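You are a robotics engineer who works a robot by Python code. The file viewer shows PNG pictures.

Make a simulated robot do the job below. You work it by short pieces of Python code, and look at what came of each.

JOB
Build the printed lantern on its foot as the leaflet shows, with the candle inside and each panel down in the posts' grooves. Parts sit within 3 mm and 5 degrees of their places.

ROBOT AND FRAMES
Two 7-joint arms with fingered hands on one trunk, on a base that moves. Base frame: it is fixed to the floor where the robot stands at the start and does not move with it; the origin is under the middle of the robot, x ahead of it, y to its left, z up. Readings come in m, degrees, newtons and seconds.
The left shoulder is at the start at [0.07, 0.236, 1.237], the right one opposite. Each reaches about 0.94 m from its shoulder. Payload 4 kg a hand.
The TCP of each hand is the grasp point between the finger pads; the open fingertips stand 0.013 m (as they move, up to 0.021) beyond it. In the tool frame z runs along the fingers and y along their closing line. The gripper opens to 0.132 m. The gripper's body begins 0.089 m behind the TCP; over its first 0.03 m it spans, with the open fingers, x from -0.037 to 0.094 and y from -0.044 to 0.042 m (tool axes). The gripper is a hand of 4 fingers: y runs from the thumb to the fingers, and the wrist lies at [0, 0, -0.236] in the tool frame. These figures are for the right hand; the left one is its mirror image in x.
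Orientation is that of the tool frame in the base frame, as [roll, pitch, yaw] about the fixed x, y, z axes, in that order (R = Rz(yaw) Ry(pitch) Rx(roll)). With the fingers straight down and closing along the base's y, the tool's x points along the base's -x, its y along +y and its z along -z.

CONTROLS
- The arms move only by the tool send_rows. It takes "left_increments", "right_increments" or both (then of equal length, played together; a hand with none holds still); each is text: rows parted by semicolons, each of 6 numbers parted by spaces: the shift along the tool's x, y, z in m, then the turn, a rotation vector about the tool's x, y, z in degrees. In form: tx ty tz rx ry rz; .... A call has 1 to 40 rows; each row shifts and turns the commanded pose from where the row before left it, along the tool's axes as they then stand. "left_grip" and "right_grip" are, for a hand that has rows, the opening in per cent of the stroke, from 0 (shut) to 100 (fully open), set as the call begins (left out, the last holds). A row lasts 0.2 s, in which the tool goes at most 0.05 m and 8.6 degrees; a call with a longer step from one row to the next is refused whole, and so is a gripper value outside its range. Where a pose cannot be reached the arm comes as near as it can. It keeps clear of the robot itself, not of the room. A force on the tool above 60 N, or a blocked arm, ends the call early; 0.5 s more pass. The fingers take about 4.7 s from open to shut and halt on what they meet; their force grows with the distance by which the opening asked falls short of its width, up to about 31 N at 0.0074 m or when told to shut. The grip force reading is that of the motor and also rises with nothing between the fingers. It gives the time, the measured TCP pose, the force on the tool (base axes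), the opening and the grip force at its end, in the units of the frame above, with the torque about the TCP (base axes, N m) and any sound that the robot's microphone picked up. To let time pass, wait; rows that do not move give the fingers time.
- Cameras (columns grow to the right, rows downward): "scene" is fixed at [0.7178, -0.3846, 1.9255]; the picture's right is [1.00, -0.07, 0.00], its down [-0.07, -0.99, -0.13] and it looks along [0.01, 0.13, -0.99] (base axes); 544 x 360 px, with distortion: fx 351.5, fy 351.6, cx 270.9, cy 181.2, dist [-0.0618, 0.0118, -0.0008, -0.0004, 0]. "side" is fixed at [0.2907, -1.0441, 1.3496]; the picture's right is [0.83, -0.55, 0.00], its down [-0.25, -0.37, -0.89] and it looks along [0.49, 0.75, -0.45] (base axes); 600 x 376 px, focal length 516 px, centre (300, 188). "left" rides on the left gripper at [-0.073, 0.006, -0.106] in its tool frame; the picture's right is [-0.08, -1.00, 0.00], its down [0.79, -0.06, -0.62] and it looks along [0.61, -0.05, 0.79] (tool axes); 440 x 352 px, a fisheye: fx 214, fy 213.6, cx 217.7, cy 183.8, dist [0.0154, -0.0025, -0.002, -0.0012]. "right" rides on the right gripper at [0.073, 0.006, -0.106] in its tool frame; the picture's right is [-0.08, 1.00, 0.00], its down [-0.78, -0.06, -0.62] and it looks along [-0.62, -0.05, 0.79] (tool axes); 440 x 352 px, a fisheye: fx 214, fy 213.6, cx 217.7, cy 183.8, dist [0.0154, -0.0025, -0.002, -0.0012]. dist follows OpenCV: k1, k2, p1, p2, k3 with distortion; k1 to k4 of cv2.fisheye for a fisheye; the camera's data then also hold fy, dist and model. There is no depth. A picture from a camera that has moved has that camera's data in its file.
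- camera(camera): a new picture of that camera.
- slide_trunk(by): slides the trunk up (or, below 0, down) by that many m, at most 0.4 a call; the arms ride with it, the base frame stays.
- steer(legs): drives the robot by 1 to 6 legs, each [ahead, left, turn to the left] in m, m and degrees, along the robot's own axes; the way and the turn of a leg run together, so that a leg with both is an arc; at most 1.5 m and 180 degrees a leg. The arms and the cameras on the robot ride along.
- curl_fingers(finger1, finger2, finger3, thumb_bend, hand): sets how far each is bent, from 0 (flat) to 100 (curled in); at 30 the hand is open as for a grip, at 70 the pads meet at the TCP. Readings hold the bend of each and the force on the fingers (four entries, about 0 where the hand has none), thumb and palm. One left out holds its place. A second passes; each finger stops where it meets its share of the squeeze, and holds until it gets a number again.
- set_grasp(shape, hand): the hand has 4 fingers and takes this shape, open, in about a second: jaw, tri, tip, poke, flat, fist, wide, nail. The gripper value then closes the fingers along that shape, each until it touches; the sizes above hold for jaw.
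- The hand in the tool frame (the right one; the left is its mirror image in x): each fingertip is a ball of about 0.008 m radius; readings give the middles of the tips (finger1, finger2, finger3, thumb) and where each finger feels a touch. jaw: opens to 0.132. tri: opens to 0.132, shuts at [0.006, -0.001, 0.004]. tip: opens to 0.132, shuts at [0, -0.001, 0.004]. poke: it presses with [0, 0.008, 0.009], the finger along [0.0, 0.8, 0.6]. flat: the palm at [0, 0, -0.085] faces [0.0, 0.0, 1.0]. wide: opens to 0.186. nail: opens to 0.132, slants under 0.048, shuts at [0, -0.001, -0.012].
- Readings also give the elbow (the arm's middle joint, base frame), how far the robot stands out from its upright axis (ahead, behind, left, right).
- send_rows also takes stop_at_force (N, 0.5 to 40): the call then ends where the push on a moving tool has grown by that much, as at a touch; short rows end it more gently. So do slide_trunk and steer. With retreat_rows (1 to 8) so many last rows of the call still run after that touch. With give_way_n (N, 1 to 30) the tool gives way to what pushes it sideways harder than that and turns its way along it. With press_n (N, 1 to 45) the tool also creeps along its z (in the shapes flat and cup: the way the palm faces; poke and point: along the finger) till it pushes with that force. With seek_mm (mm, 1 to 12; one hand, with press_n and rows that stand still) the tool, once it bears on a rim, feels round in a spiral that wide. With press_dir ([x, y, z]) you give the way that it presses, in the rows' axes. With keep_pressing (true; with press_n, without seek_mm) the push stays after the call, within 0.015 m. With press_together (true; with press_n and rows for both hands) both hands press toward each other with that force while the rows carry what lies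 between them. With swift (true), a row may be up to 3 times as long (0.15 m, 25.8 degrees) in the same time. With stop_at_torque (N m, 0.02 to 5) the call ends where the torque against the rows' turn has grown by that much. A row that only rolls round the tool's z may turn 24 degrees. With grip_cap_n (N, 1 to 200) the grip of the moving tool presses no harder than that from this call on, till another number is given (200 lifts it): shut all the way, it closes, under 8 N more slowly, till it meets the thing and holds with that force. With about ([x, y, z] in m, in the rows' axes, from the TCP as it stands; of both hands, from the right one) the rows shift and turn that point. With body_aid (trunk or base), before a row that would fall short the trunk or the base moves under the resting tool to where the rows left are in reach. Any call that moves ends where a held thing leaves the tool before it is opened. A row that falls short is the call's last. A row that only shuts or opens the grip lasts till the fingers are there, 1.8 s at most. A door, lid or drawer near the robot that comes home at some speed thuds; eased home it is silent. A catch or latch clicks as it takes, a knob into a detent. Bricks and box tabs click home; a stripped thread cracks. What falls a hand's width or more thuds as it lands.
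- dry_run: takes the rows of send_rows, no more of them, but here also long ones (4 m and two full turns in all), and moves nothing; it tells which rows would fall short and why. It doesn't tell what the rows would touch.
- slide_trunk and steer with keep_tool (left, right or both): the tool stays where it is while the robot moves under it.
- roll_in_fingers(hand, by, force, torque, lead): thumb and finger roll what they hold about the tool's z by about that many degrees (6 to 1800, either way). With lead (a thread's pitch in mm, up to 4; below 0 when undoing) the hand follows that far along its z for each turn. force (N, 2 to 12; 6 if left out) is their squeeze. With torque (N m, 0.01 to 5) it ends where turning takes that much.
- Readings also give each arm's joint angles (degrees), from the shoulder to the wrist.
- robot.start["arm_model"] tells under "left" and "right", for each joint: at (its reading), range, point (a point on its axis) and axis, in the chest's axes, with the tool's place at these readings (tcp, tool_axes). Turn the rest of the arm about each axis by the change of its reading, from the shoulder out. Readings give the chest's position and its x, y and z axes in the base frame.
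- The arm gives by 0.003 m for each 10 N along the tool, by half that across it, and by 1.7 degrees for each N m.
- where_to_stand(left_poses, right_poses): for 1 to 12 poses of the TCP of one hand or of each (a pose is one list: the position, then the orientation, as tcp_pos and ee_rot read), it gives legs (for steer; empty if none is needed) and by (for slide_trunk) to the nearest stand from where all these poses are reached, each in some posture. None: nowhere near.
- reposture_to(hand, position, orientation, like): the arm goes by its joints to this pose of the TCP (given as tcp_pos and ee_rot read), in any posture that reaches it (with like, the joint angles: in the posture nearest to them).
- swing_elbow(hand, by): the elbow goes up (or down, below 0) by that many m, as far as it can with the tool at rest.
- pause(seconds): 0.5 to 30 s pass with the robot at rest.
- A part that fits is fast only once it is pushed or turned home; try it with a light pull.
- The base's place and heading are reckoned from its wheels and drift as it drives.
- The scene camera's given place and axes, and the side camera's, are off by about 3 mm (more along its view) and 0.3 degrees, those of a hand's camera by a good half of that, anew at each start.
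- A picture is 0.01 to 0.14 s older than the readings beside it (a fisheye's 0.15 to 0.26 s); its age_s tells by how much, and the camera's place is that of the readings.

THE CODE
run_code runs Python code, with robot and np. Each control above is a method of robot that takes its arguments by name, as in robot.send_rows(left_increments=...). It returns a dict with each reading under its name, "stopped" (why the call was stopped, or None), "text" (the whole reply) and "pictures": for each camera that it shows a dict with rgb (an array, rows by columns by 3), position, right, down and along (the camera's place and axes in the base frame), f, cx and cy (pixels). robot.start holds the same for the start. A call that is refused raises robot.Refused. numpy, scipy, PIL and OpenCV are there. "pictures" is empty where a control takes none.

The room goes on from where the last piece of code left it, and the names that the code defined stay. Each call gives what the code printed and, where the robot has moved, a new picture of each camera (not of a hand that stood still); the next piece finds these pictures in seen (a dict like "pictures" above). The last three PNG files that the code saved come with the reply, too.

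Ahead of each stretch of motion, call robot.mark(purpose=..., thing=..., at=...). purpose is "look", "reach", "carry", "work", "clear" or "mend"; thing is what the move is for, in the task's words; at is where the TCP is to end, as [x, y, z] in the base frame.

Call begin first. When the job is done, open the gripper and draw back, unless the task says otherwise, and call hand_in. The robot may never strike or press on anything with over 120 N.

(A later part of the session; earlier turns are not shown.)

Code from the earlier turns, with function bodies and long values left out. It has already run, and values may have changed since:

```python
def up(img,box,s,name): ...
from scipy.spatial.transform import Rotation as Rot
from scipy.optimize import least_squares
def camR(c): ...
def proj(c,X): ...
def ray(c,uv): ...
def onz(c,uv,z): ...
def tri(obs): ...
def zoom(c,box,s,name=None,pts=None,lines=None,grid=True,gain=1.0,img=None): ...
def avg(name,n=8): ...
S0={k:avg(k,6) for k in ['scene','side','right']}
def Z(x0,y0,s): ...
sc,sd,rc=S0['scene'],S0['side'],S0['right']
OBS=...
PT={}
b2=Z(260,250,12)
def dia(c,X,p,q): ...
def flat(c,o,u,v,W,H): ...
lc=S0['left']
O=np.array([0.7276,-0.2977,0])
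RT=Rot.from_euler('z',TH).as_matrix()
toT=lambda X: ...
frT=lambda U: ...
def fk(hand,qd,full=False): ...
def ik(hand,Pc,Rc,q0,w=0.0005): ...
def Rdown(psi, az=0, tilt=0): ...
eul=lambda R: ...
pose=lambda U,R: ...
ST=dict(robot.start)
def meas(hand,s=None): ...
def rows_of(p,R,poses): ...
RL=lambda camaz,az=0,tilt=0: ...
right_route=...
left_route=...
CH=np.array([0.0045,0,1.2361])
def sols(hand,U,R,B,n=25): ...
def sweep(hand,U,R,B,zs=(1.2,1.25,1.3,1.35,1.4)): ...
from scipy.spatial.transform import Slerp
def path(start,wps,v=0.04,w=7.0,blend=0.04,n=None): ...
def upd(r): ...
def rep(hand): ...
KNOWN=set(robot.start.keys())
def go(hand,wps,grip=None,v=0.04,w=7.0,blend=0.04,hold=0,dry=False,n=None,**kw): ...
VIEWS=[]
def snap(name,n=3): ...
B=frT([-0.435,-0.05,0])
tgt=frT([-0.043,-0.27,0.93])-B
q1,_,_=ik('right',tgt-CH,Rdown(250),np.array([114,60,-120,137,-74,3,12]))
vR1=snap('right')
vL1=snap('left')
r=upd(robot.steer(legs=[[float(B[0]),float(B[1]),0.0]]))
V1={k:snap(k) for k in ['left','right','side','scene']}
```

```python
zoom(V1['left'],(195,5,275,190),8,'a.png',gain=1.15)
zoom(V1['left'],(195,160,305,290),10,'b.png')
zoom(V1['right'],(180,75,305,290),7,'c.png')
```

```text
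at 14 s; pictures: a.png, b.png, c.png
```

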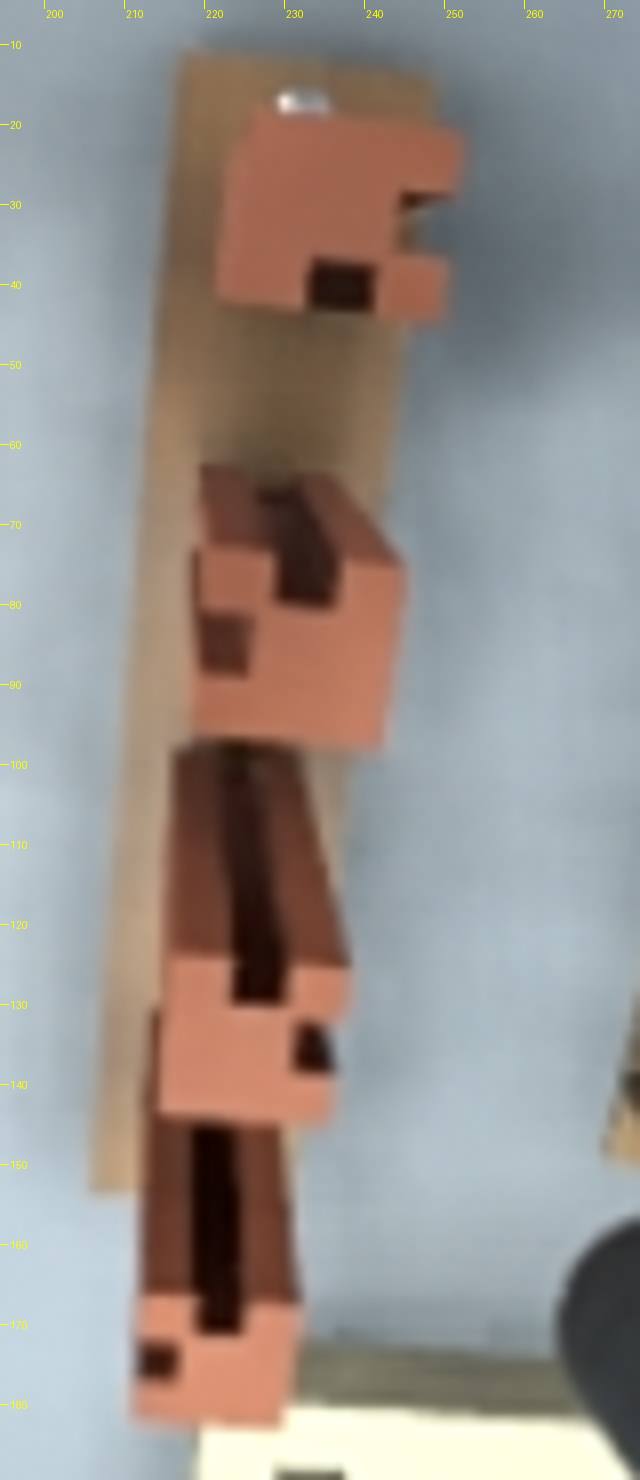

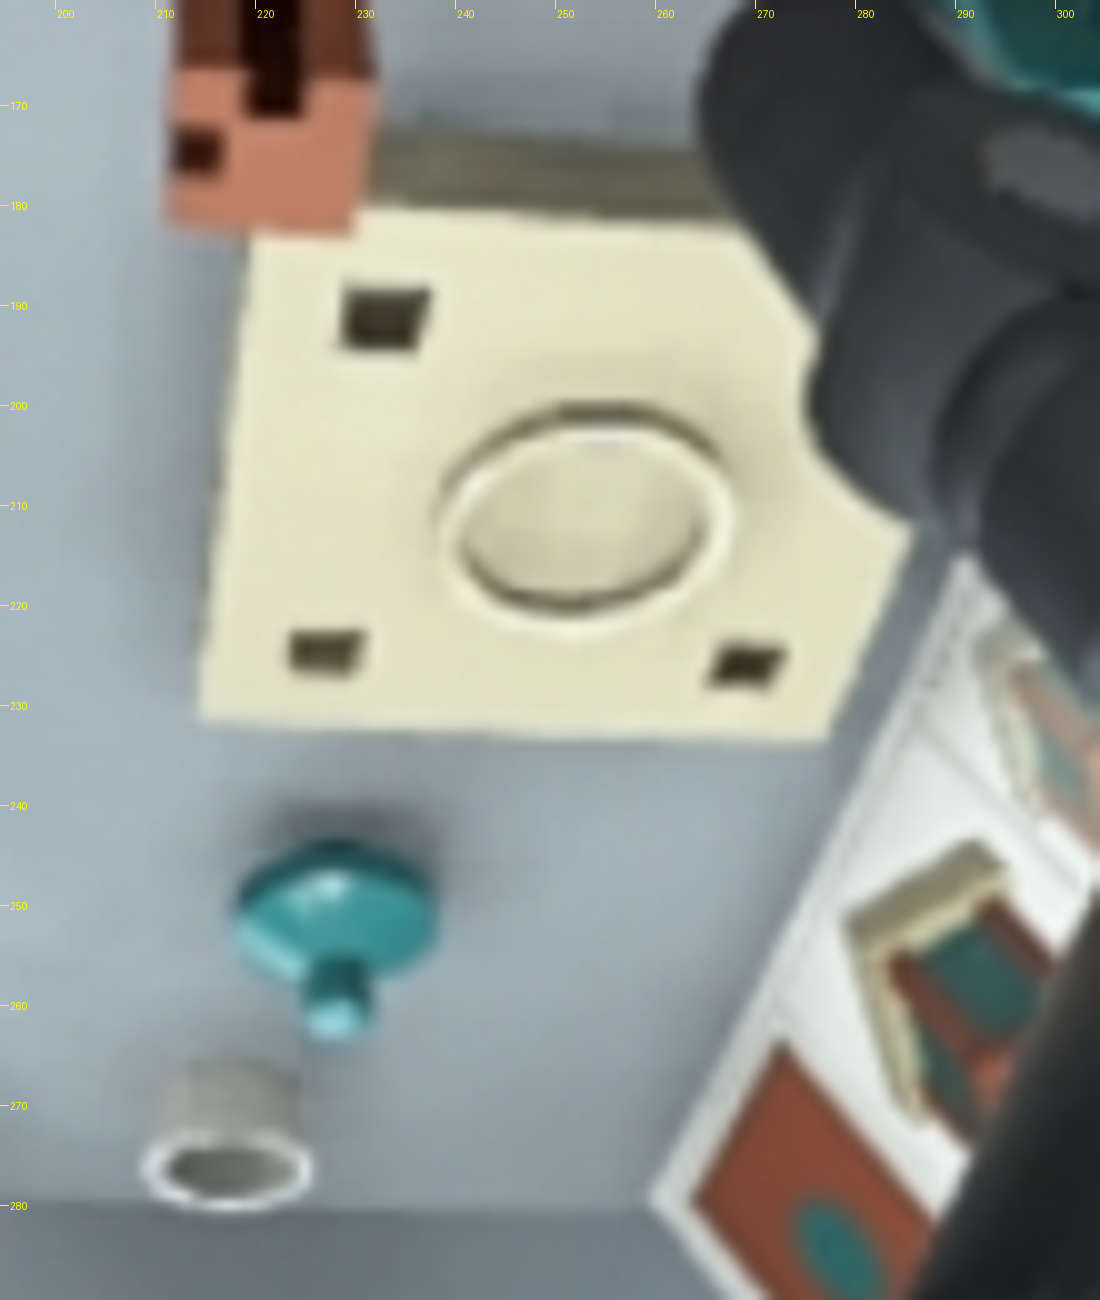

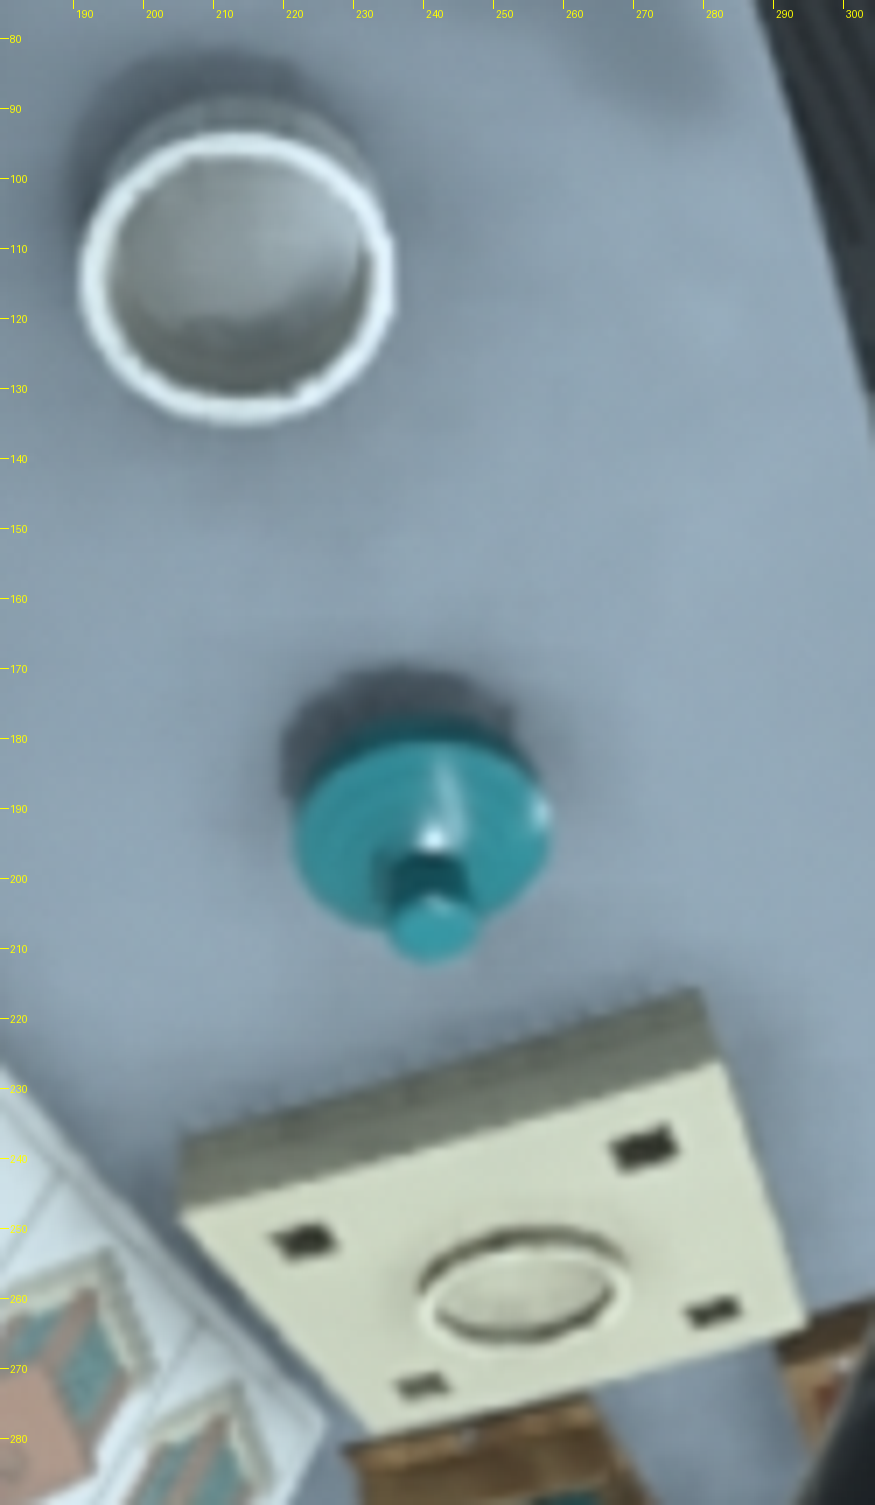

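```python
for v in [S0['right'],vR1,V1['right'],S0['left'],vL1,V1['left']]:
    p,R=v['tcp']; print(v['name'],(R.T@(v['position']-p)).round(4),(R.T@v['along']).round(4),(R.T@v['right']).round(4))
sc['name']='scene';sd['name']='side'
for v in [sc,sd,rc,lc,vR1,vL1]: v['pre']=True
l1,r1=V1['left'],V1['right']
la=Z(195,5,8);lb=Z(195,160,10);rb=Z(180,75,7);f3=Z(0,0,3)
def add(k,c,uv): OBS.setdefault(k,[]).append((c,uv))
for k,uv in dict(h_nl=lb(384,319),h_nr=lb(326,652),h_fr=lb(747,665),c_nr=lb(197,721),c_fr=lb(826,742),cup=lb(227,1170),post1=la(216,1363),leaf_br=lb(646,1196),p1n=f3(893,518),p1f=f3(1032,524),chim=f3(1207,394),roof_nl=f3(1114,235),roof_fr=f3(1196,463),tab_nr=f3(562,836)).items(): add(k,l1,uv)
for k,uv in dict(h_nl=rb(712,1312),h_nr=rb(644,1148),h_fr=rb(304,1241),h_fl=rb(421,1386),c_nr=rb(721,1059),c_fr=rb(177,1217),c_nl=rb(809,1327),c_fl=rb(370,1437),cup=rb(238,277),leaf_br=f3(288,361),tab_nr=f3(794,44),leaf_bl=rb(329,1422)).items(): add(k,r1,uv)
OBS['knob']=[(sd,b2(448,188)),(r1,rb(433,928)),(l1,lb(336,1016))]
CAL={k:np.zeros(6) for k in['left','right','side','scene']}; DR=np.zeros(3)
def corr(c,cal=None,dr=None,dv=None):
    cal=(CAL if cal is None else cal)[c['name']]; dr=DR if dr is None else dr
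    dv=c.get('dv',np.zeros(6)) if dv is None else dv
    R=camR(c); p=c['position']+R.T@(cal[:3]+dv[:3]); R=Rot.from_rotvec(cal[3:]+dv[3:]).as_matrix()@R
    if c.get('pre') or c['name'] in('side','scene'):
        H=Rot.from_euler('z',dr[2]).as_matrix(); p=H@(p-O)+O+np.array([dr[0],dr[1],0]); R=R@H.T
    d=dict(c); d['position']=toT(p); R=R@RT; d['right'],d['down'],d['along']=R; return d   # camera in the table frame
PTT={k:toT(v) for k,v in PT.items()}
WT={'tab_nr':0.3,'tab_nl':0.3,'tab_fr':0.3,'p1n':0.4,'p1f':0.4,'roof_nl':0.4,'roof_nr':0.4,'roof_fr':0.4,'knob':0.4,'leaf_bl':0.4,'leaf_br':0.4}
def BA(verbose=True):
    global DR
    keys=[k for k in OBS if len(OBS[k])>1]; views=[]
    for k in keys:
        if k not in PTT: PTT[k]=tri([(corr(c),uv) for c,uv in OBS[k]])[0]
        for c,uv in OBS[k]:
            if not any(c is x for x in views): views.append(c)
    vo=[[(i,uv) for i,k in enumerate(keys) for c,uv in OBS[k] if c is v] for v in views]
    names=list(CAL); nk=len(keys); wt=np.array([WT.get(k,1) for k in keys])
    def un(x):
        return x[:3*nk].reshape(-1,3),{n:x[3*nk+6*i:3*nk+6*i+6] for i,n in enumerate(names)},x[3*nk+24:3*nk+27],x[3*nk+27:].reshape(-1,6)
    def f(x):
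        X,cal,dr,dv=un(x); res=[]
        for v,o,d in zip(views,vo,dv):
            idx=[i for i,_ in o]; res.append(((proj(corr(v,cal,dr,d),X[idx])-np.array([uv for _,uv in o]))*wt[idx][:,None]).ravel()/0.2)
        for n in names: res.append(cal[n]/(np.array([.0015]*3+[.004]*3) if n in('left','right') else np.array([.003,.003,.005]+[.006]*3)))
        res.append(dr/[.01,.01,.01]); res.append((dv/([.0003]*3+[.0012]*3)).ravel())
        return np.concatenate(res)
    x0=np.concatenate([np.ravel([PTT[k] for k in keys])]+[CAL[n] for n in names]+[DR,np.zeros(6*len(views))])
    r=least_squares(f,x0,x_scale=1e-3,loss='soft_l1',f_scale=2); X,cal,dr,dv=un(r.x)
    sg=np.sqrt(np.diag(np.linalg.inv(r.jac.T@r.jac))); sX,scal,_,_=un(sg)
    for k,x in zip(keys,X): PTT[k]=x
    CAL.update(cal); DR=dr
    for v,d in zip(views,dv): v['dv']=d
    if verbose:
        for k,x,s in zip(keys,X,sX): print(k,x.round(4),(s*1e3).round(1),np.round([np.linalg.norm(proj(corr(c),x)[0]-uv) for c,uv in OBS[k]],1))
    for n in names: print(n,(CAL[n][:3]*1e3).round(1),np.degrees(CAL[n][3:]).round(2),'+-',(scal[n][:3]*1e3).round(1))
    print('drift',DR.round(4),'cost',r.cost)
BA()
```

```text
right [ 0.0744  0.0061 -0.1066] [-0.615  -0.0482  0.787 ] [-7.940e-02  9.969e-01 -9.000e-04]
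right [ 0.0717  0.0058 -0.1063] [-0.6149 -0.0467  0.7873] [-7.540e-02  9.972e-01  2.000e-04]
right [ 0.0737  0.0058 -0.1059] [-0.6144 -0.05    0.7874] [-0.0775  0.997   0.003 ]
left [-0.0742  0.006  -0.1066] [ 0.6147 -0.0506  0.7871] [-0.0808 -0.9968 -0.001 ]
left [-0.0722  0.004  -0.1064] [ 0.616  -0.048   0.7863] [-0.0797 -0.9968  0.0014]
left [-0.0731  0.0065 -0.1066] [ 0.6156 -0.0499  0.7864] [-0.0791 -0.9968 -0.0014]
h_nl [-0.0325  0.0412  0.8232] [1.2 1.2 1.5] [0.1 0.3 0.2 0.1 0.3]
h_fl [0.0556 0.041  0.8227] [1.3 1.3 1.6] [0.  0.2 0.1 0.2]
h_nr [-0.0329 -0.0468  0.8233] [1.2 1.2 1.5] [0.  0.1 0.1 0.1 0.1]
h_fr [ 0.0553 -0.047   0.8227] [1.2 1.2 1.6] [0.1 0.  0.  0.1 0. ]
c_nl [-0.0568  0.0653  0.8232] [1.3 1.3 1.6] [0.1 0.3 0.2 0.3]
c_fl [0.081  0.0664 0.8216] [1.3 1.4 1.7] [0.3 0.3 0.3 0.5]
c_nr [-0.0569 -0.0711  0.8233] [1.2 1.2 1.5] [0.1 0.2 0.1 0.  0.3]
c_fr [ 0.0794 -0.0712  0.8233] [1.2 1.2 1.6] [0.2 0.3 0.1 0.2 0.3]
scr1 [-0.0638  0.1154  0.8148] [1.3 1.4 1.7] [0.1 0.1 0.1]
scr2 [0.0655 0.1217 0.8027] [1.4 1.4 1.8] [0.3 0.3 0.3]
p1n [0.0293 0.1422 0.8994] [1.4 1.4 1.8] [0.5 1.  1.  1.2]
p1f [0.1044 0.1429 0.8956] [1.5 1.4 1.7] [0.6 0.6 0.3 0.3]
chim [0.235  0.2116 0.8475] [1.7 1.5 2. ] [0.2 0.3 0.1]
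roof_nl [0.1662 0.2736 0.8037] [1.9 1.7 2.4] [0.1 0.4 0.3]
roof_nr [0.1729 0.1414 0.806 ] [2.4 1.9 3.5] [0.2 0.2]
roof_fr [0.3057 0.151  0.8057] [2.4 1.7 2.7] [0.4 0.3 0.2]
post1 [-0.0626  0.1367  0.9104] [1.2 1.2 1.4] [0.1 0.1 0.2 0.1]
leaf_bl [0.1045 0.0879 0.8023] [1.6 1.8 2.1] [0.2 0.4 0.4 0.2]
cup [-0.0335 -0.2751  0.8229] [1.2 1.3 1.6] [0.1 0.  0.2 0.1]
knob [-0.0174 -0.1567  0.8419] [1.3 1.6 1.7] [0.  0.2 0.3]
candle [ 0.3362 -0.2692  0.8376] [1.7 1.6 2. ] [0.1 0.1]
leaf_br [ 0.1053 -0.3327  0.8015] [1.5 1.5 1.9] [0.2 0.4 0.6 0.3]
leaf_tr [ 0.2557 -0.3326  1.0629] [1.6 1.5 1.6] [0.1 0. ]
leaf_tl [0.256  0.0893 1.0618] [1.5 1.5 1.7] [0.1 0.1]
tab_fr [ 0.3827 -0.3532  0.7938] [2.8 2.2 2.9] [0.2 0.1]
tab_nl [-0.1205  0.3456  0.7962] [2.1 3.3 3.2] [0.2 0.1]
tab_nr [-0.1247 -0.3514  0.7964] [1.6 1.6 2.4] [0.1 0.2 0.3 0.2]
left [-0.6  0.7  0. ] [-0.04 -0.03 -0.1 ] +- [1.3 1.3 1.2]
right [0.  0.6 0.4] [-0.14 -0.13 -0.08] +- [1.2 1.2 1.2]
side [ 0.6  0.8 -1.9] [ 0.22 -0.2  -0.2 ] +- [2.2 2.2 2.8]
scene [ 0.8 -0.1  4.6] [ 0.23 -0.48  0.05] +- [2.5 2.4 2.4]
drift [ 0.0046 -0.0042 -0.0015] cost 39.94158150603399
at 14 s; pictures: none, as the robot has not moved
```

```python
CMD={h:meas(h) for h in('left','right')}; LOG=[]
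CAMP={'right':np.array([0.073,0.006,-0.106]),'left':np.array([-0.073,0.006,-0.106])}
def go(hand,wps,grip=None,v=0.04,w=7.0,blend=0.04,hold=0,dry=False,n=None,pre=0,**kw):
    ps=[CMD[hand]]*pre+(path(CMD[hand],[(frT(U),R) for U,R in wps],v,w,blend,n) if wps else []); ps+= [ps[-1] if ps else CMD[hand]]*hold
    return play(hand,ps,grip,dry,**kw)
def play(hand,ps,grip=None,dry=False,**kw):
    rows=rows_of(*CMD[hand],ps)
    t=robot.dry_run(**{hand+'_increments':rows})['text']
    if dry or not t.startswith('every row'):
        print(len(ps),t)
        if dry: return
        raise RuntimeError('short')
    a={hand+'_increments':rows}; a.update(kw)
    if grip is not None: a[hand+'_grip']=float(grip/0.132*100)
    r=upd(robot.send_rows(**a)); CMD[hand]=ps[-1]; rep(hand); ex={k:v for k,v in r.items() if k not in KNOWN and 'allow a turn' not in k}
    if ex: print('  extra',ex)
    p,R=meas(hand); pc,Rc_=CMD[hand]; e=dict(hand=hand,cmd=CMD[hand],meas=(p,R))
    s='  meas-cmd %s rot %s'%(((p-pc)@RT*1e3).round(1),(np.degrees(Rot.from_matrix(R@Rc_.T).as_rotvec())@RT).round(2))
    if hand in r['pictures']:
        cp=r['pictures'][hand]['position']-Rc_@CAMP[hand]; e['cam']=cp; s+=' cam-cmd %s'%((cp-pc)@RT*1e3).round(1)
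    print(s); LOG.append(e)
    if r['stopped'] or 'press_n' in kw or 'give_way_n' in kw: CMD[hand]=(p,Rc_); print('  CMD reset')
    return r
robot.mark(purpose='reach',thing='candle cup',at=[float(x) for x in frT([-0.0335,-0.2751,0.821])])
r=go('right',[([-0.0335,-0.2751,0.821],Rdown(250))],grip=0.068,n=11)
r2=snap('right'); s2=snap('side')
zoom(r2,(110,80,330,260),6,'a.png'); zoom(s2,(260,240,400,370),8,'b.png',gain=1.3)
```

```text
right T [-0.0328 -0.275   0.82  ] psi 250.1 z [-0.001  0.002 -1.   ] F [-0.8, 0.2, -0.2] w 0.0673 g 0.0 ff [0.0, 0.1, 0.1, 0.0, 0.0, 0.0]
  tips [[0.023, 0.0418, 0.0044], [-0.0007, 0.042, 0.0045], [-0.0229, 0.0417, 0.0049], [0.0001, -0.0431, 0.0027]] bend [50.0, 50.0, 50.0, 50.0]
  q [100.1, 57.1, -125.8, 130.4, -65.0, -13.0, 6.7] elbow [-0.08 -0.53  1.26] stopped None t 16.4
  meas-cmd [ 0.7  0.1 -1. ] rot [0.13 0.06 0.1 ]
at 16 s; pictures: scene, right, side, a.png, b.png
```

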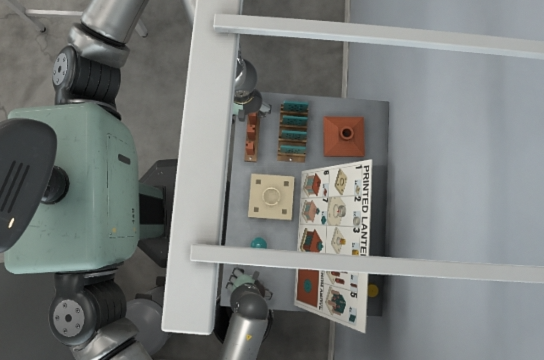

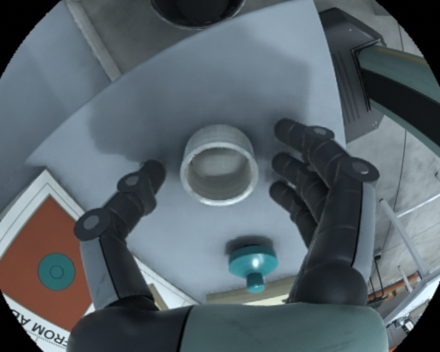

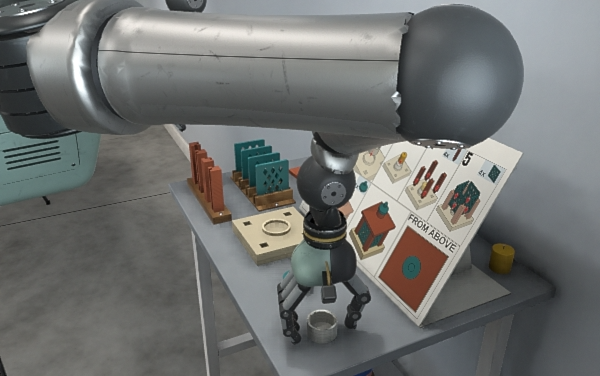

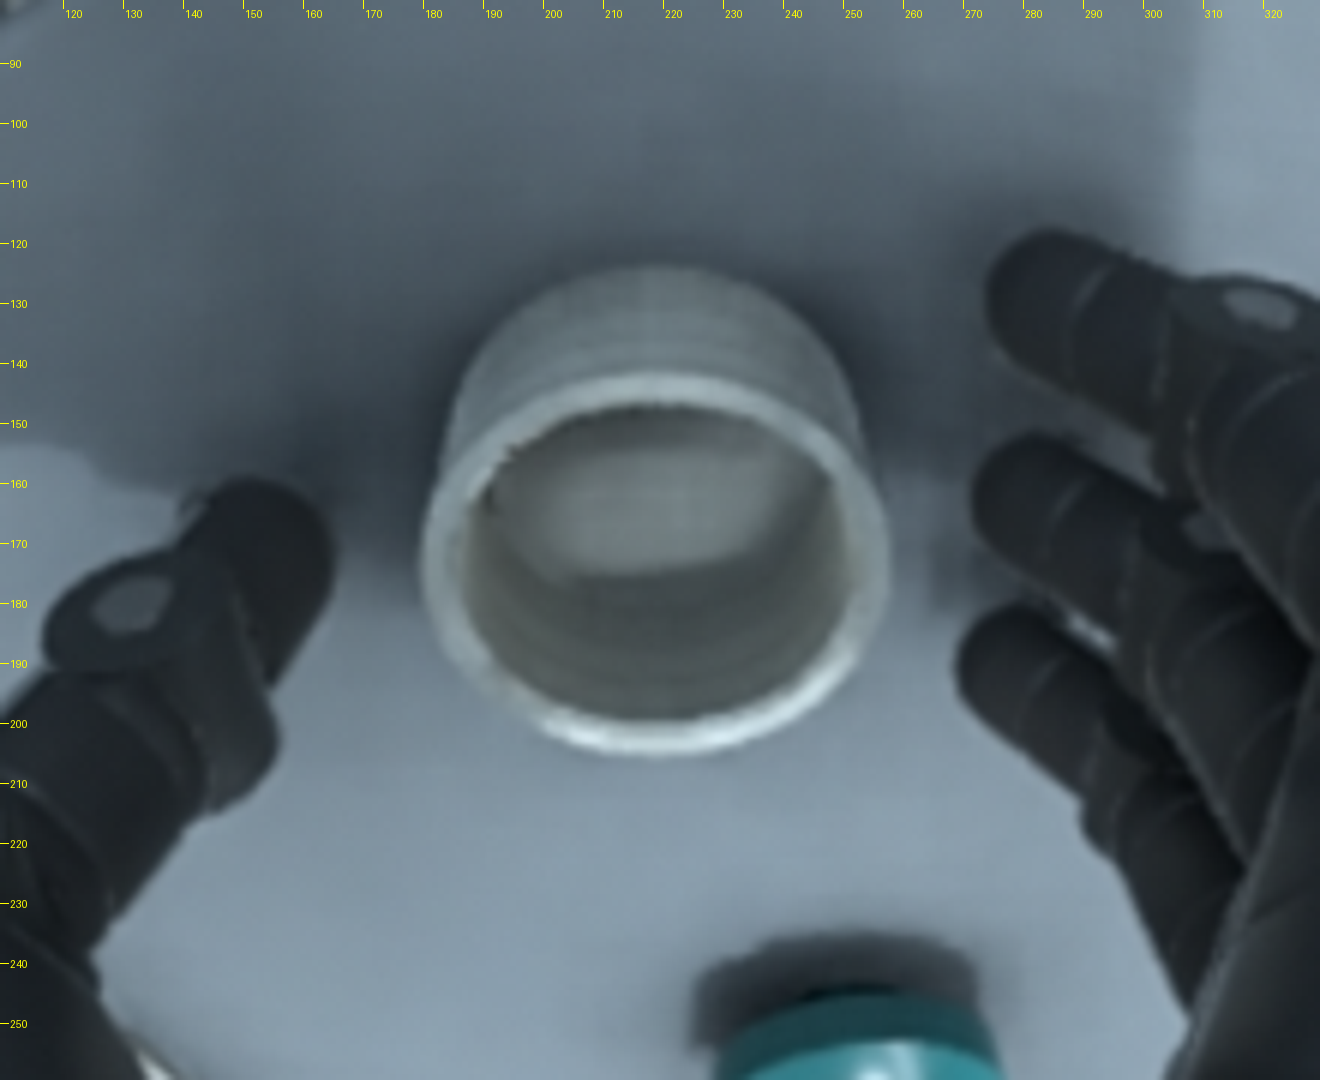

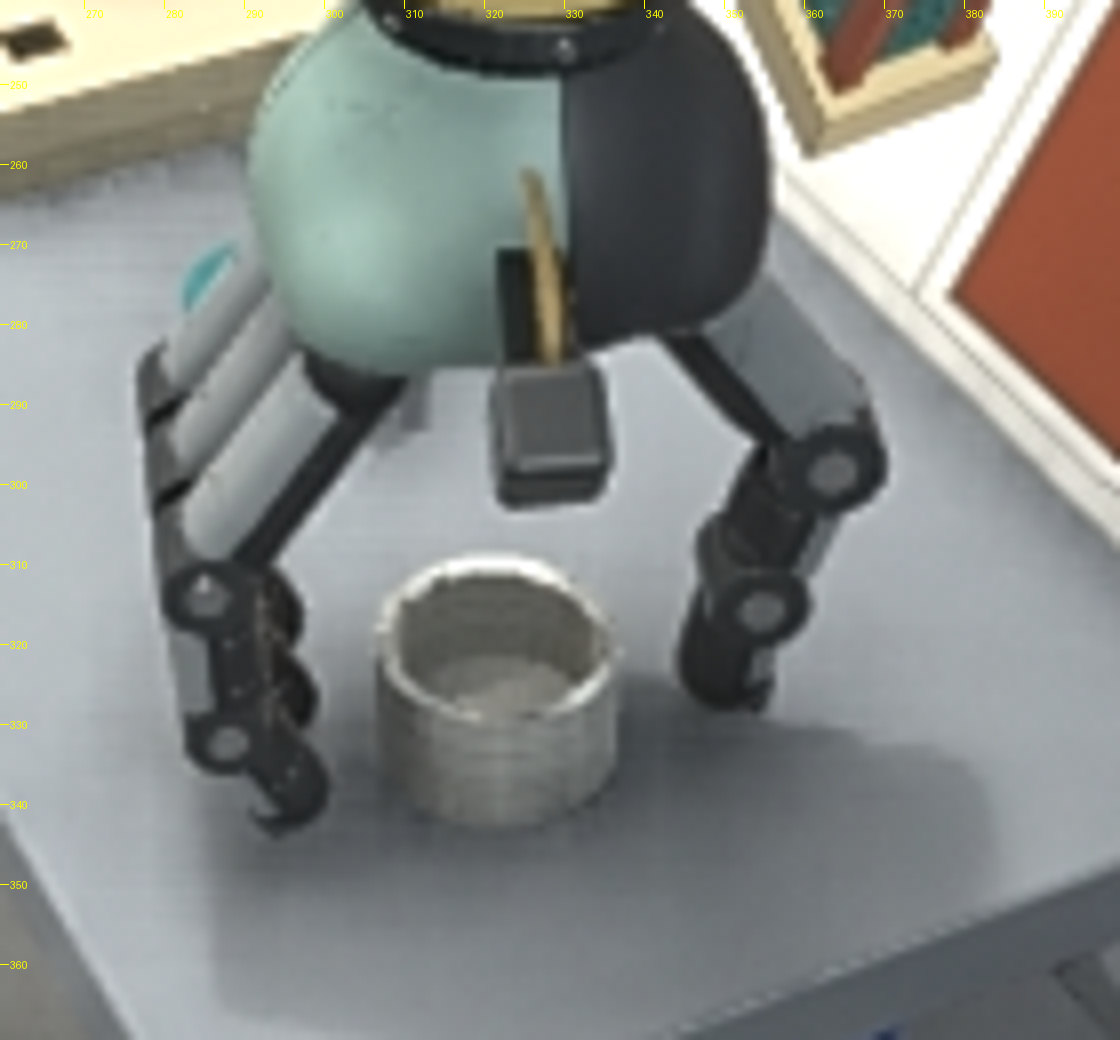

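```python
from scipy.ndimage import map_coordinates, gaussian_filter1d, spline_filter
def coef(c):
    if '_co' not in c: c['_co']=[spline_filter(np.asarray(c['rgb'],float)[:,:,k],3) for k in range(3)]
    return c['_co']
def edges(c,p,n,w=2.0,mix=None,sign=0):
    t=np.arange(-w-1,w+1.01,0.1); xy=p[:,None,:]+t[None,:,None]*n[:,None,:]
    pr=np.stack([map_coordinates(co,[xy[...,1],xy[...,0]],order=3,prefilter=False,mode='nearest') for co in coef(c)],-1)
    g=gaussian_filter1d(pr,4,axis=1,order=1)*10
    if mix is None: m=np.linalg.norm(g,axis=2)
    else:
        m=g@np.asarray(mix,float); m=np.abs(m) if sign==0 else m*sign
    k=np.abs(t)<=w; mm=np.where(k,m*np.exp(-0.5*(t/(1.5*w))**2),-1e9); i=mm.argmax(1)
    ar=np.arange(len(p))
    for _ in range(6):
        i=np.clip(i+(m[ar,np.minimum(i+1,len(t)-1)]>m[ar,i]).astype(int)-(m[ar,i-1]>m[ar,i]).astype(int),1,len(t)-2)
    a_,b_,c_=m[ar,i-1],m[ar,i],m[ar,i+1]; off=t[i]+0.05*(a_-c_)/np.minimum(a_-2*b_+c_,-1e-9)
    ok=np.abs(off)<w
    return p+off[:,None]*n,np.where(ok,b_,0)
def efit(model,x0,ws=(3,2,1.5),prior=None,thr=4,xs=1e-3,ret=False):
    # model(x) -> list of (view, table-frame camera, points, tangents, options)
    x=np.array(x0,float)
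    for w in ws:
        M=[]
        for v,c,X,T,o in model(x):
            p=proj(c,X); tg=proj(c,X+1e-4*T)-p; tg/=np.maximum(np.linalg.norm(tg,axis=1),1e-12)[:,None]; n=np.stack([tg[:,1],-tg[:,0]],1)
            if 'out' in o: n*=np.sign(((proj(c,X+1e-4*np.asarray(o['out']))-p)*n).sum(1))[:,None]
            e,s=edges(v,p,n,min(w,o.get('w',9)),o.get('mix'),o.get('sign',0)); M.append((e,n,(s>o.get('thr',thr))*o.get('wt',1.0)))
        def f(x):
            r=[((proj(c,X)-e)*n).sum(1)*wt/0.3 for (v,c,X,T,o),(e,n,wt) in zip(model(x),M)]
            if prior is not None: r.append(np.ravel(prior(x)))
            return np.nan_to_num(np.concatenate(r))
        r=least_squares(f,x,x_scale=xs,loss='soft_l1'); x=r.x
    sg=np.sqrt(np.abs(np.diag(np.linalg.pinv(r.jac.T@r.jac)))); res=r.fun[r.fun!=0]*0.3
    info=dict(sg=sg,rms=float(np.median(np.abs(res))*1.48),n=len(res),M=M)
    return x,info
def circ(C,r,a0=0,a1=360,n=40,R=np.eye(3)):
    a=np.radians(np.linspace(a0,a1,n)); d=np.stack([np.cos(a),np.sin(a),0*a],1)@R.T
    return C+r*d,np.stack([-np.sin(a),np.cos(a),0*a],1)@R.T,d
def ball(c,C,r,a0,a1,n=14):
    d=C-c['position'];L=np.linalg.norm(d);d=d/L; e1=c['right']-d*(c['right']@d);e1/=np.linalg.norm(e1);e2=np.cross(d,e1)
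    return circ(C-d*r*r/L,r*np.sqrt(1-r*r/L/L),a0,a1,n,np.stack([e1,e2,d],1))
NOM={'right':dict(position=np.array([0.0733,0.0059,-0.1063]),along=np.array([-0.6150,-0.0488,0.7870]),right=np.array([-0.0787,0.9969,0.0003])),
     'left':dict(position=np.array([-0.0733,0.0059,-0.1063]),along=np.array([0.6150,-0.0488,0.7870]),right=np.array([-0.0787,-0.9969,-0.0003]))}
def toolcam(v,cal=None):
    c=dict(v); c.update(NOM[v['name']]); c['down']=np.cross(c['along'],c['right']); cal=CAL[v['name']] if cal is None else cal
    R=camR(c); c['position']=c['position']+R.T@cal[:3]; c['right'],c['down'],c['along']=Rot.from_rotvec(cal[3:]).as_matrix()@R; return c
tc=toolcam(r2)
zoom(tc,(110,80,330,260),6,'a.png',gain=1.8,lines=[ball(tc,t,0.008,0,360,40)[0] for t in r2['tips']])
def m_cup(x,vs):
    out=[]
    for v,c in vs:
        for r_,sg_ in((x[3],-1),(x[4],1)):
            X,T,d=circ(x[:3],r_); out.append((v,c,X,T,dict(out=d,mix=[.5,.5,.5],sign=sg_)))
    return out
for vs in([r1,sd,sc],[r2],[r1,r2],[r1,r2,sd]):
    vv=[(v,corr(v)) for v in vs]
    x,i=efit(lambda x:m_cup(x,vv),list(PTT['cup'])+[0.0235,0.0195],ws=(2,1.5,1.2)); print(x.round(4),i['rms'],(i['sg']*1e3).round(1))
p,R=r2['tcp'];print(R.T@(r2['position']-p), toT(r2['position']-CMD['right'][1]@CAMP['right']))
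zoom(corr(r2),(110,80,330,260),6,'b.png',lines=[circ(x[:3],x[3])[0],circ(x[:3],x[4])[0],circ(x[:3]-[0,0,0.025],x[3])[0]])
```

```text
[-0.0332 -0.2746  0.8228  0.0233  0.0196] 0.30527834900739653 [0.1 0.1 0.1 0.1 0.1]
[0.1931 0.2447 0.0355 0.2136 0.1716] 0.5983778332860108 [0.6 0.5 0.3 0.6 0.6]
[-0.0337 -0.2752  0.8256  0.023   0.0193] 0.45699159681471907 [0.1 0.1 0.3 0.1 0.1]
[-0.033  -0.2743  0.8226  0.0234  0.0198] 0.25168692297756373 [0.1 0.1 0.2 0.1 0.1]
[ 0.07310957  0.00597808 -0.10531749] [-0.03257261 -0.27539249  0.8192    ]
at 16 s; pictures: a.png, b.png
```

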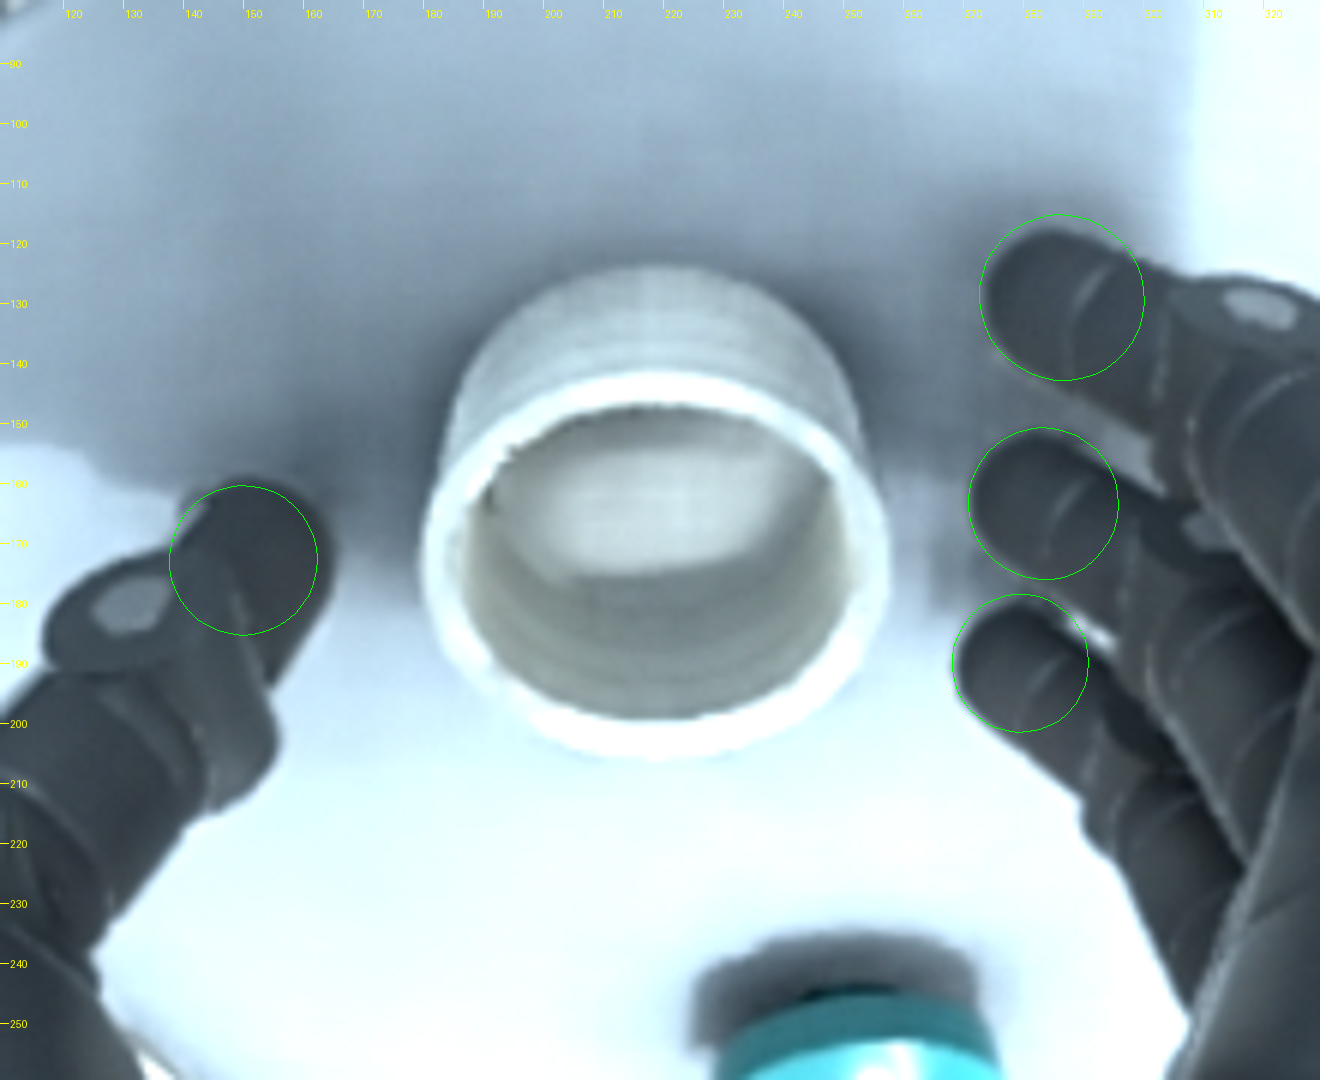

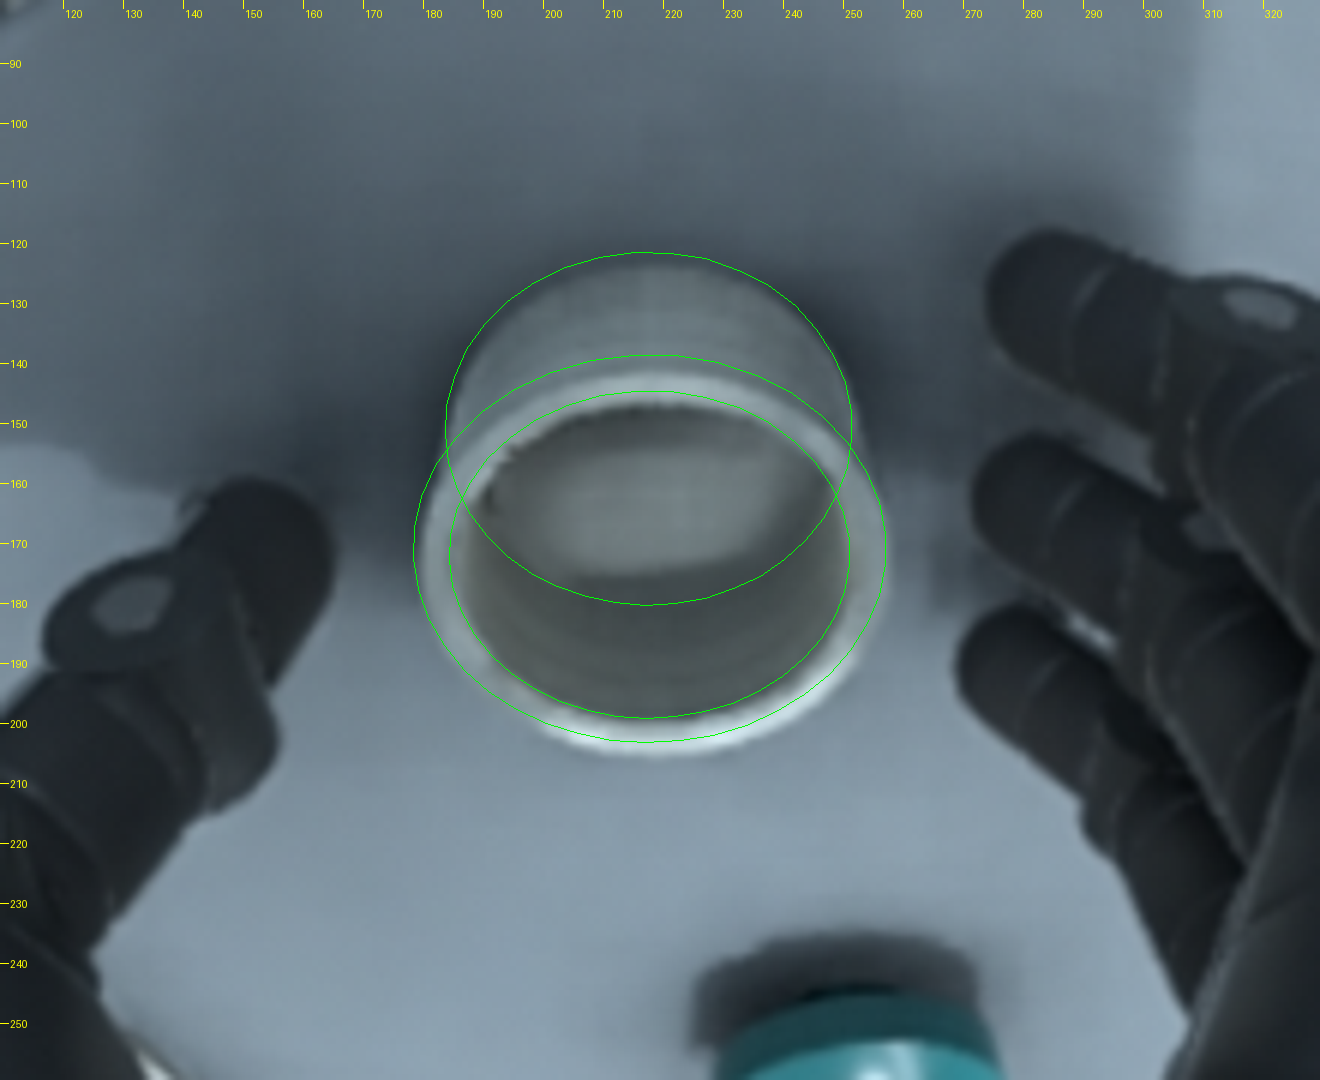

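```python
def fuse(c):
    if 'raw' in c or 'tcp' not in c: return c
    c['raw']={k:c[k] for k in('position','right','down','along')}; p,R=c['tcp']; N=NOM[c['name']]
    c['position']=(c['position']+p+R@N['position'])/2
    for k in('right','along'): c[k]=(c[k]+R@N[k])/2
    c['down']=np.cross(c['along'],c['right']); return c
for v in VIEWS+[rc,lc]: fuse(v)
def snap(name,n=3):
    c=avg(name,n); c['name']=name
    if name in('left','right'):
        c['tcp']=meas(name); c['cmd']=CMD[name]; c['tips']=np.array(ST[name+'_fingertips'])
        pc,Rc_=CMD[name]; print('  cam-cmd',((c['position']-Rc_@NOM[name]['position']-pc)@RT*1e3).round(1)); fuse(c)
    VIEWS.append(c); return c
r=go('right',[],grip=0,hold=1,grip_cap_n=10)
print(r['text'])
```

```text
right T [-0.0327 -0.2751  0.82  ] psi 250.0 z [-0.001  0.002 -1.   ] F [0.7, 0.5, -0.4] w 0.035 g 9.7 ff [2.4, 2.9, 2.4, 0.0, 8.0, 0.0]
  tips [[0.0226, 0.017, 0.0052], [0.0006, 0.0278, 0.0042], [-0.0227, 0.0166, 0.0053], [0.0005, -0.0303, 0.0027]] bend [65.0, 58.0, 65.0, 57.0]
  q [100.2, 57.2, -125.8, 130.4, -65.0, -13.0, 6.7] elbow [-0.08 -0.53  1.26] stopped None t 18.9
  extra {'left_mean force': [-0.04, -0.2, 0.0], 'right_mean force': [0.04, -0.09, 0.15], 'right_touch': [[0.0193, 0.0137, 0.005], [-0.0006, 0.0222, 0.0055], [-0.0187, 0.0126, 0.005], [0.0008, -0.0231, 0.0023]]}
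  meas-cmd [ 0.8  0.  -1. ] rot [0.13 0.06 0.  ]
t: 18.9
left_tcp_pos: [0.6831, -0.0856, 1.0001]
left_ee_rot: [-180.0, 0.0, -97.5]
left_ft_force: [0.1, 0.4, 0.0]
left_mean force: [-0.04, -0.2, 0.0]
left_wrist_torque: [-0.01, 0.03, -0.01]
left_width: 0.0598
left_grasp_force: 0.0
left_shape: jaw
left_bend: [52.0, 52.0, 52.0, 52.0]
left_finger forces: [0.0, 0.1, 0.0, 0.0, 0.0, 0.1]
left_fingertips: [[-0.023, 0.0379, 0.0045], [-0.0003, 0.0372, 0.0053], [0.0227, 0.0381, 0.0054], [0.0002, -0.0397, 0.0025]]
left_joint angles: [126.4, 47.1, -116.6, 135.2, -73.6, 17.5, -12.7]
left_elbow: [0.5762, 0.1769, 1.3782]
right_tcp_pos: [0.6579, -0.5658, 0.82]
right_ee_rot: [179.9, 0.1, -117.8]
right_ft_force: [0.7, 0.5, -0.4]
right_mean force: [0.04, -0.09, 0.15]
right_wrist_torque: [0.01, 0.01, -0.02]
right_width: 0.035
right_grasp_force: 9.7
right_shape: jaw
right_bend: [65.0, 58.0, 65.0, 57.0]
right_finger forces: [2.4, 2.9, 2.4, 0.0, 8.0, 0.0]
right_fingertips: [[0.0226, 0.017, 0.0052], [0.0006, 0.0278, 0.0042], [-0.0227, 0.0166, 0.0053], [0.0005, -0.0303, 0.0027]]
right_touch: [[0.0193, 0.0137, 0.005], [-0.0006, 0.0222, 0.0055], [-0.0187, 0.0126, 0.005], [0.0008, -0.0231, 0.0023]]
right_joint angles: [100.2, 57.2, -125.8, 130.4, -65.0, -13.0, 6.7]
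right_elbow: [0.5769, -0.8092, 1.258]
right joints allow a turn about the tool's z of: [160.0, -180.0]
trunk travel left (down, up): [-0.716, 0.224]
robot x, y, heading: [0.2928, -0.2959, 0.2]
stands out: [0.465, 0.288, 0.548, 0.591]
chest position: [0.2959, -0.2962, 1.2376]
chest axes: [[1.0, 0.0043, -0.003], [-0.0043, 1.0, 0.0003], [0.003, -0.0003, 1.0]]
at 19 s; pictures: scene, right, side
```

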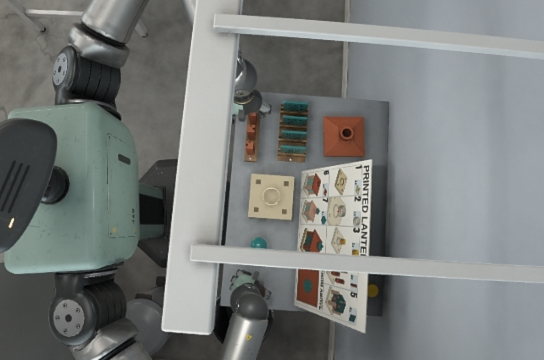

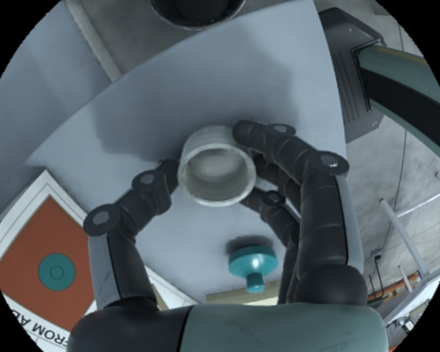

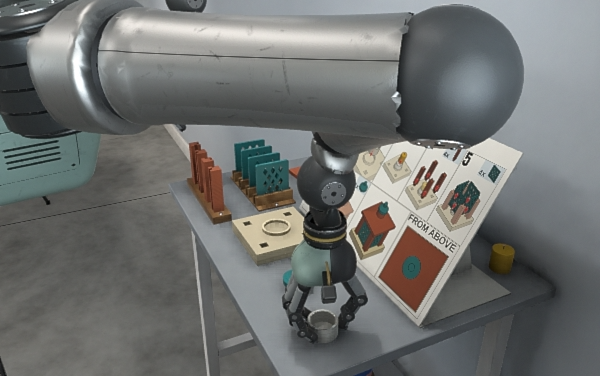

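```python
FC=np.mean([PTT[k] for k in('h_nl','h_fl','h_nr','h_fr')],0); print(FC)
robot.mark(purpose='carry',thing='candle cup',at=[float(x) for x in frT([FC[0],FC[1],0.845])])
r=go('right',[([-0.0335,-0.2751,0.892],Rdown(250)),([FC[0]-0.001,FC[1]-0.02,0.892],Rdown(250)),([FC[0]-0.001,FC[1],0.868],Rdown(250))],v=0.035)
r3=snap('right'); s3=snap('side'); l3=snap('left')
zoom(r3,(110,60,330,260),6,'a.png',gain=1.2); zoom(s3,(220,160,340,280),8,'b.png',gain=1.3); zoom(l3,(195,160,305,290),8,'c.png')
```

```text
[ 0.01138078 -0.00289113  0.82298547]
right T [ 0.0094 -0.0023  0.8679] psi 250.0 z [ 0.002 -0.004 -1.   ] F [0.1, 0.6, 0.0] w 0.0344 g 10.3 ff [2.5, 3.0, 2.7, 0.0, 8.4, 0.0]
  tips [[0.0226, 0.017, 0.0052], [0.0006, 0.0278, 0.0042], [-0.0227, 0.0166, 0.0053], [0.0005, -0.0303, 0.0027]] bend [65.0, 58.0, 65.0, 57.0]
  q [99.7, 10.7, -111.4, 105.8, -68.9, 3.7, 32.0] elbow [ 0.02 -0.27  1.28] stopped None t 22.6
  extra {'right_touch': [[0.0186, 0.0124, 0.0051], [-0.0002, 0.0225, 0.0043], [-0.0193, 0.0121, 0.005], [0.0002, -0.0225, 0.0033]]}
  meas-cmd [-1.   0.5 -0.1] rot [-0.26 -0.12  0.  ]
  cam-cmd [-0.7 -0.9 -0.5]
  cam-cmd [-2.8  1.7  0.5]
at 23 s; pictures: scene, right, side, a.png, b.png, c.png
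```

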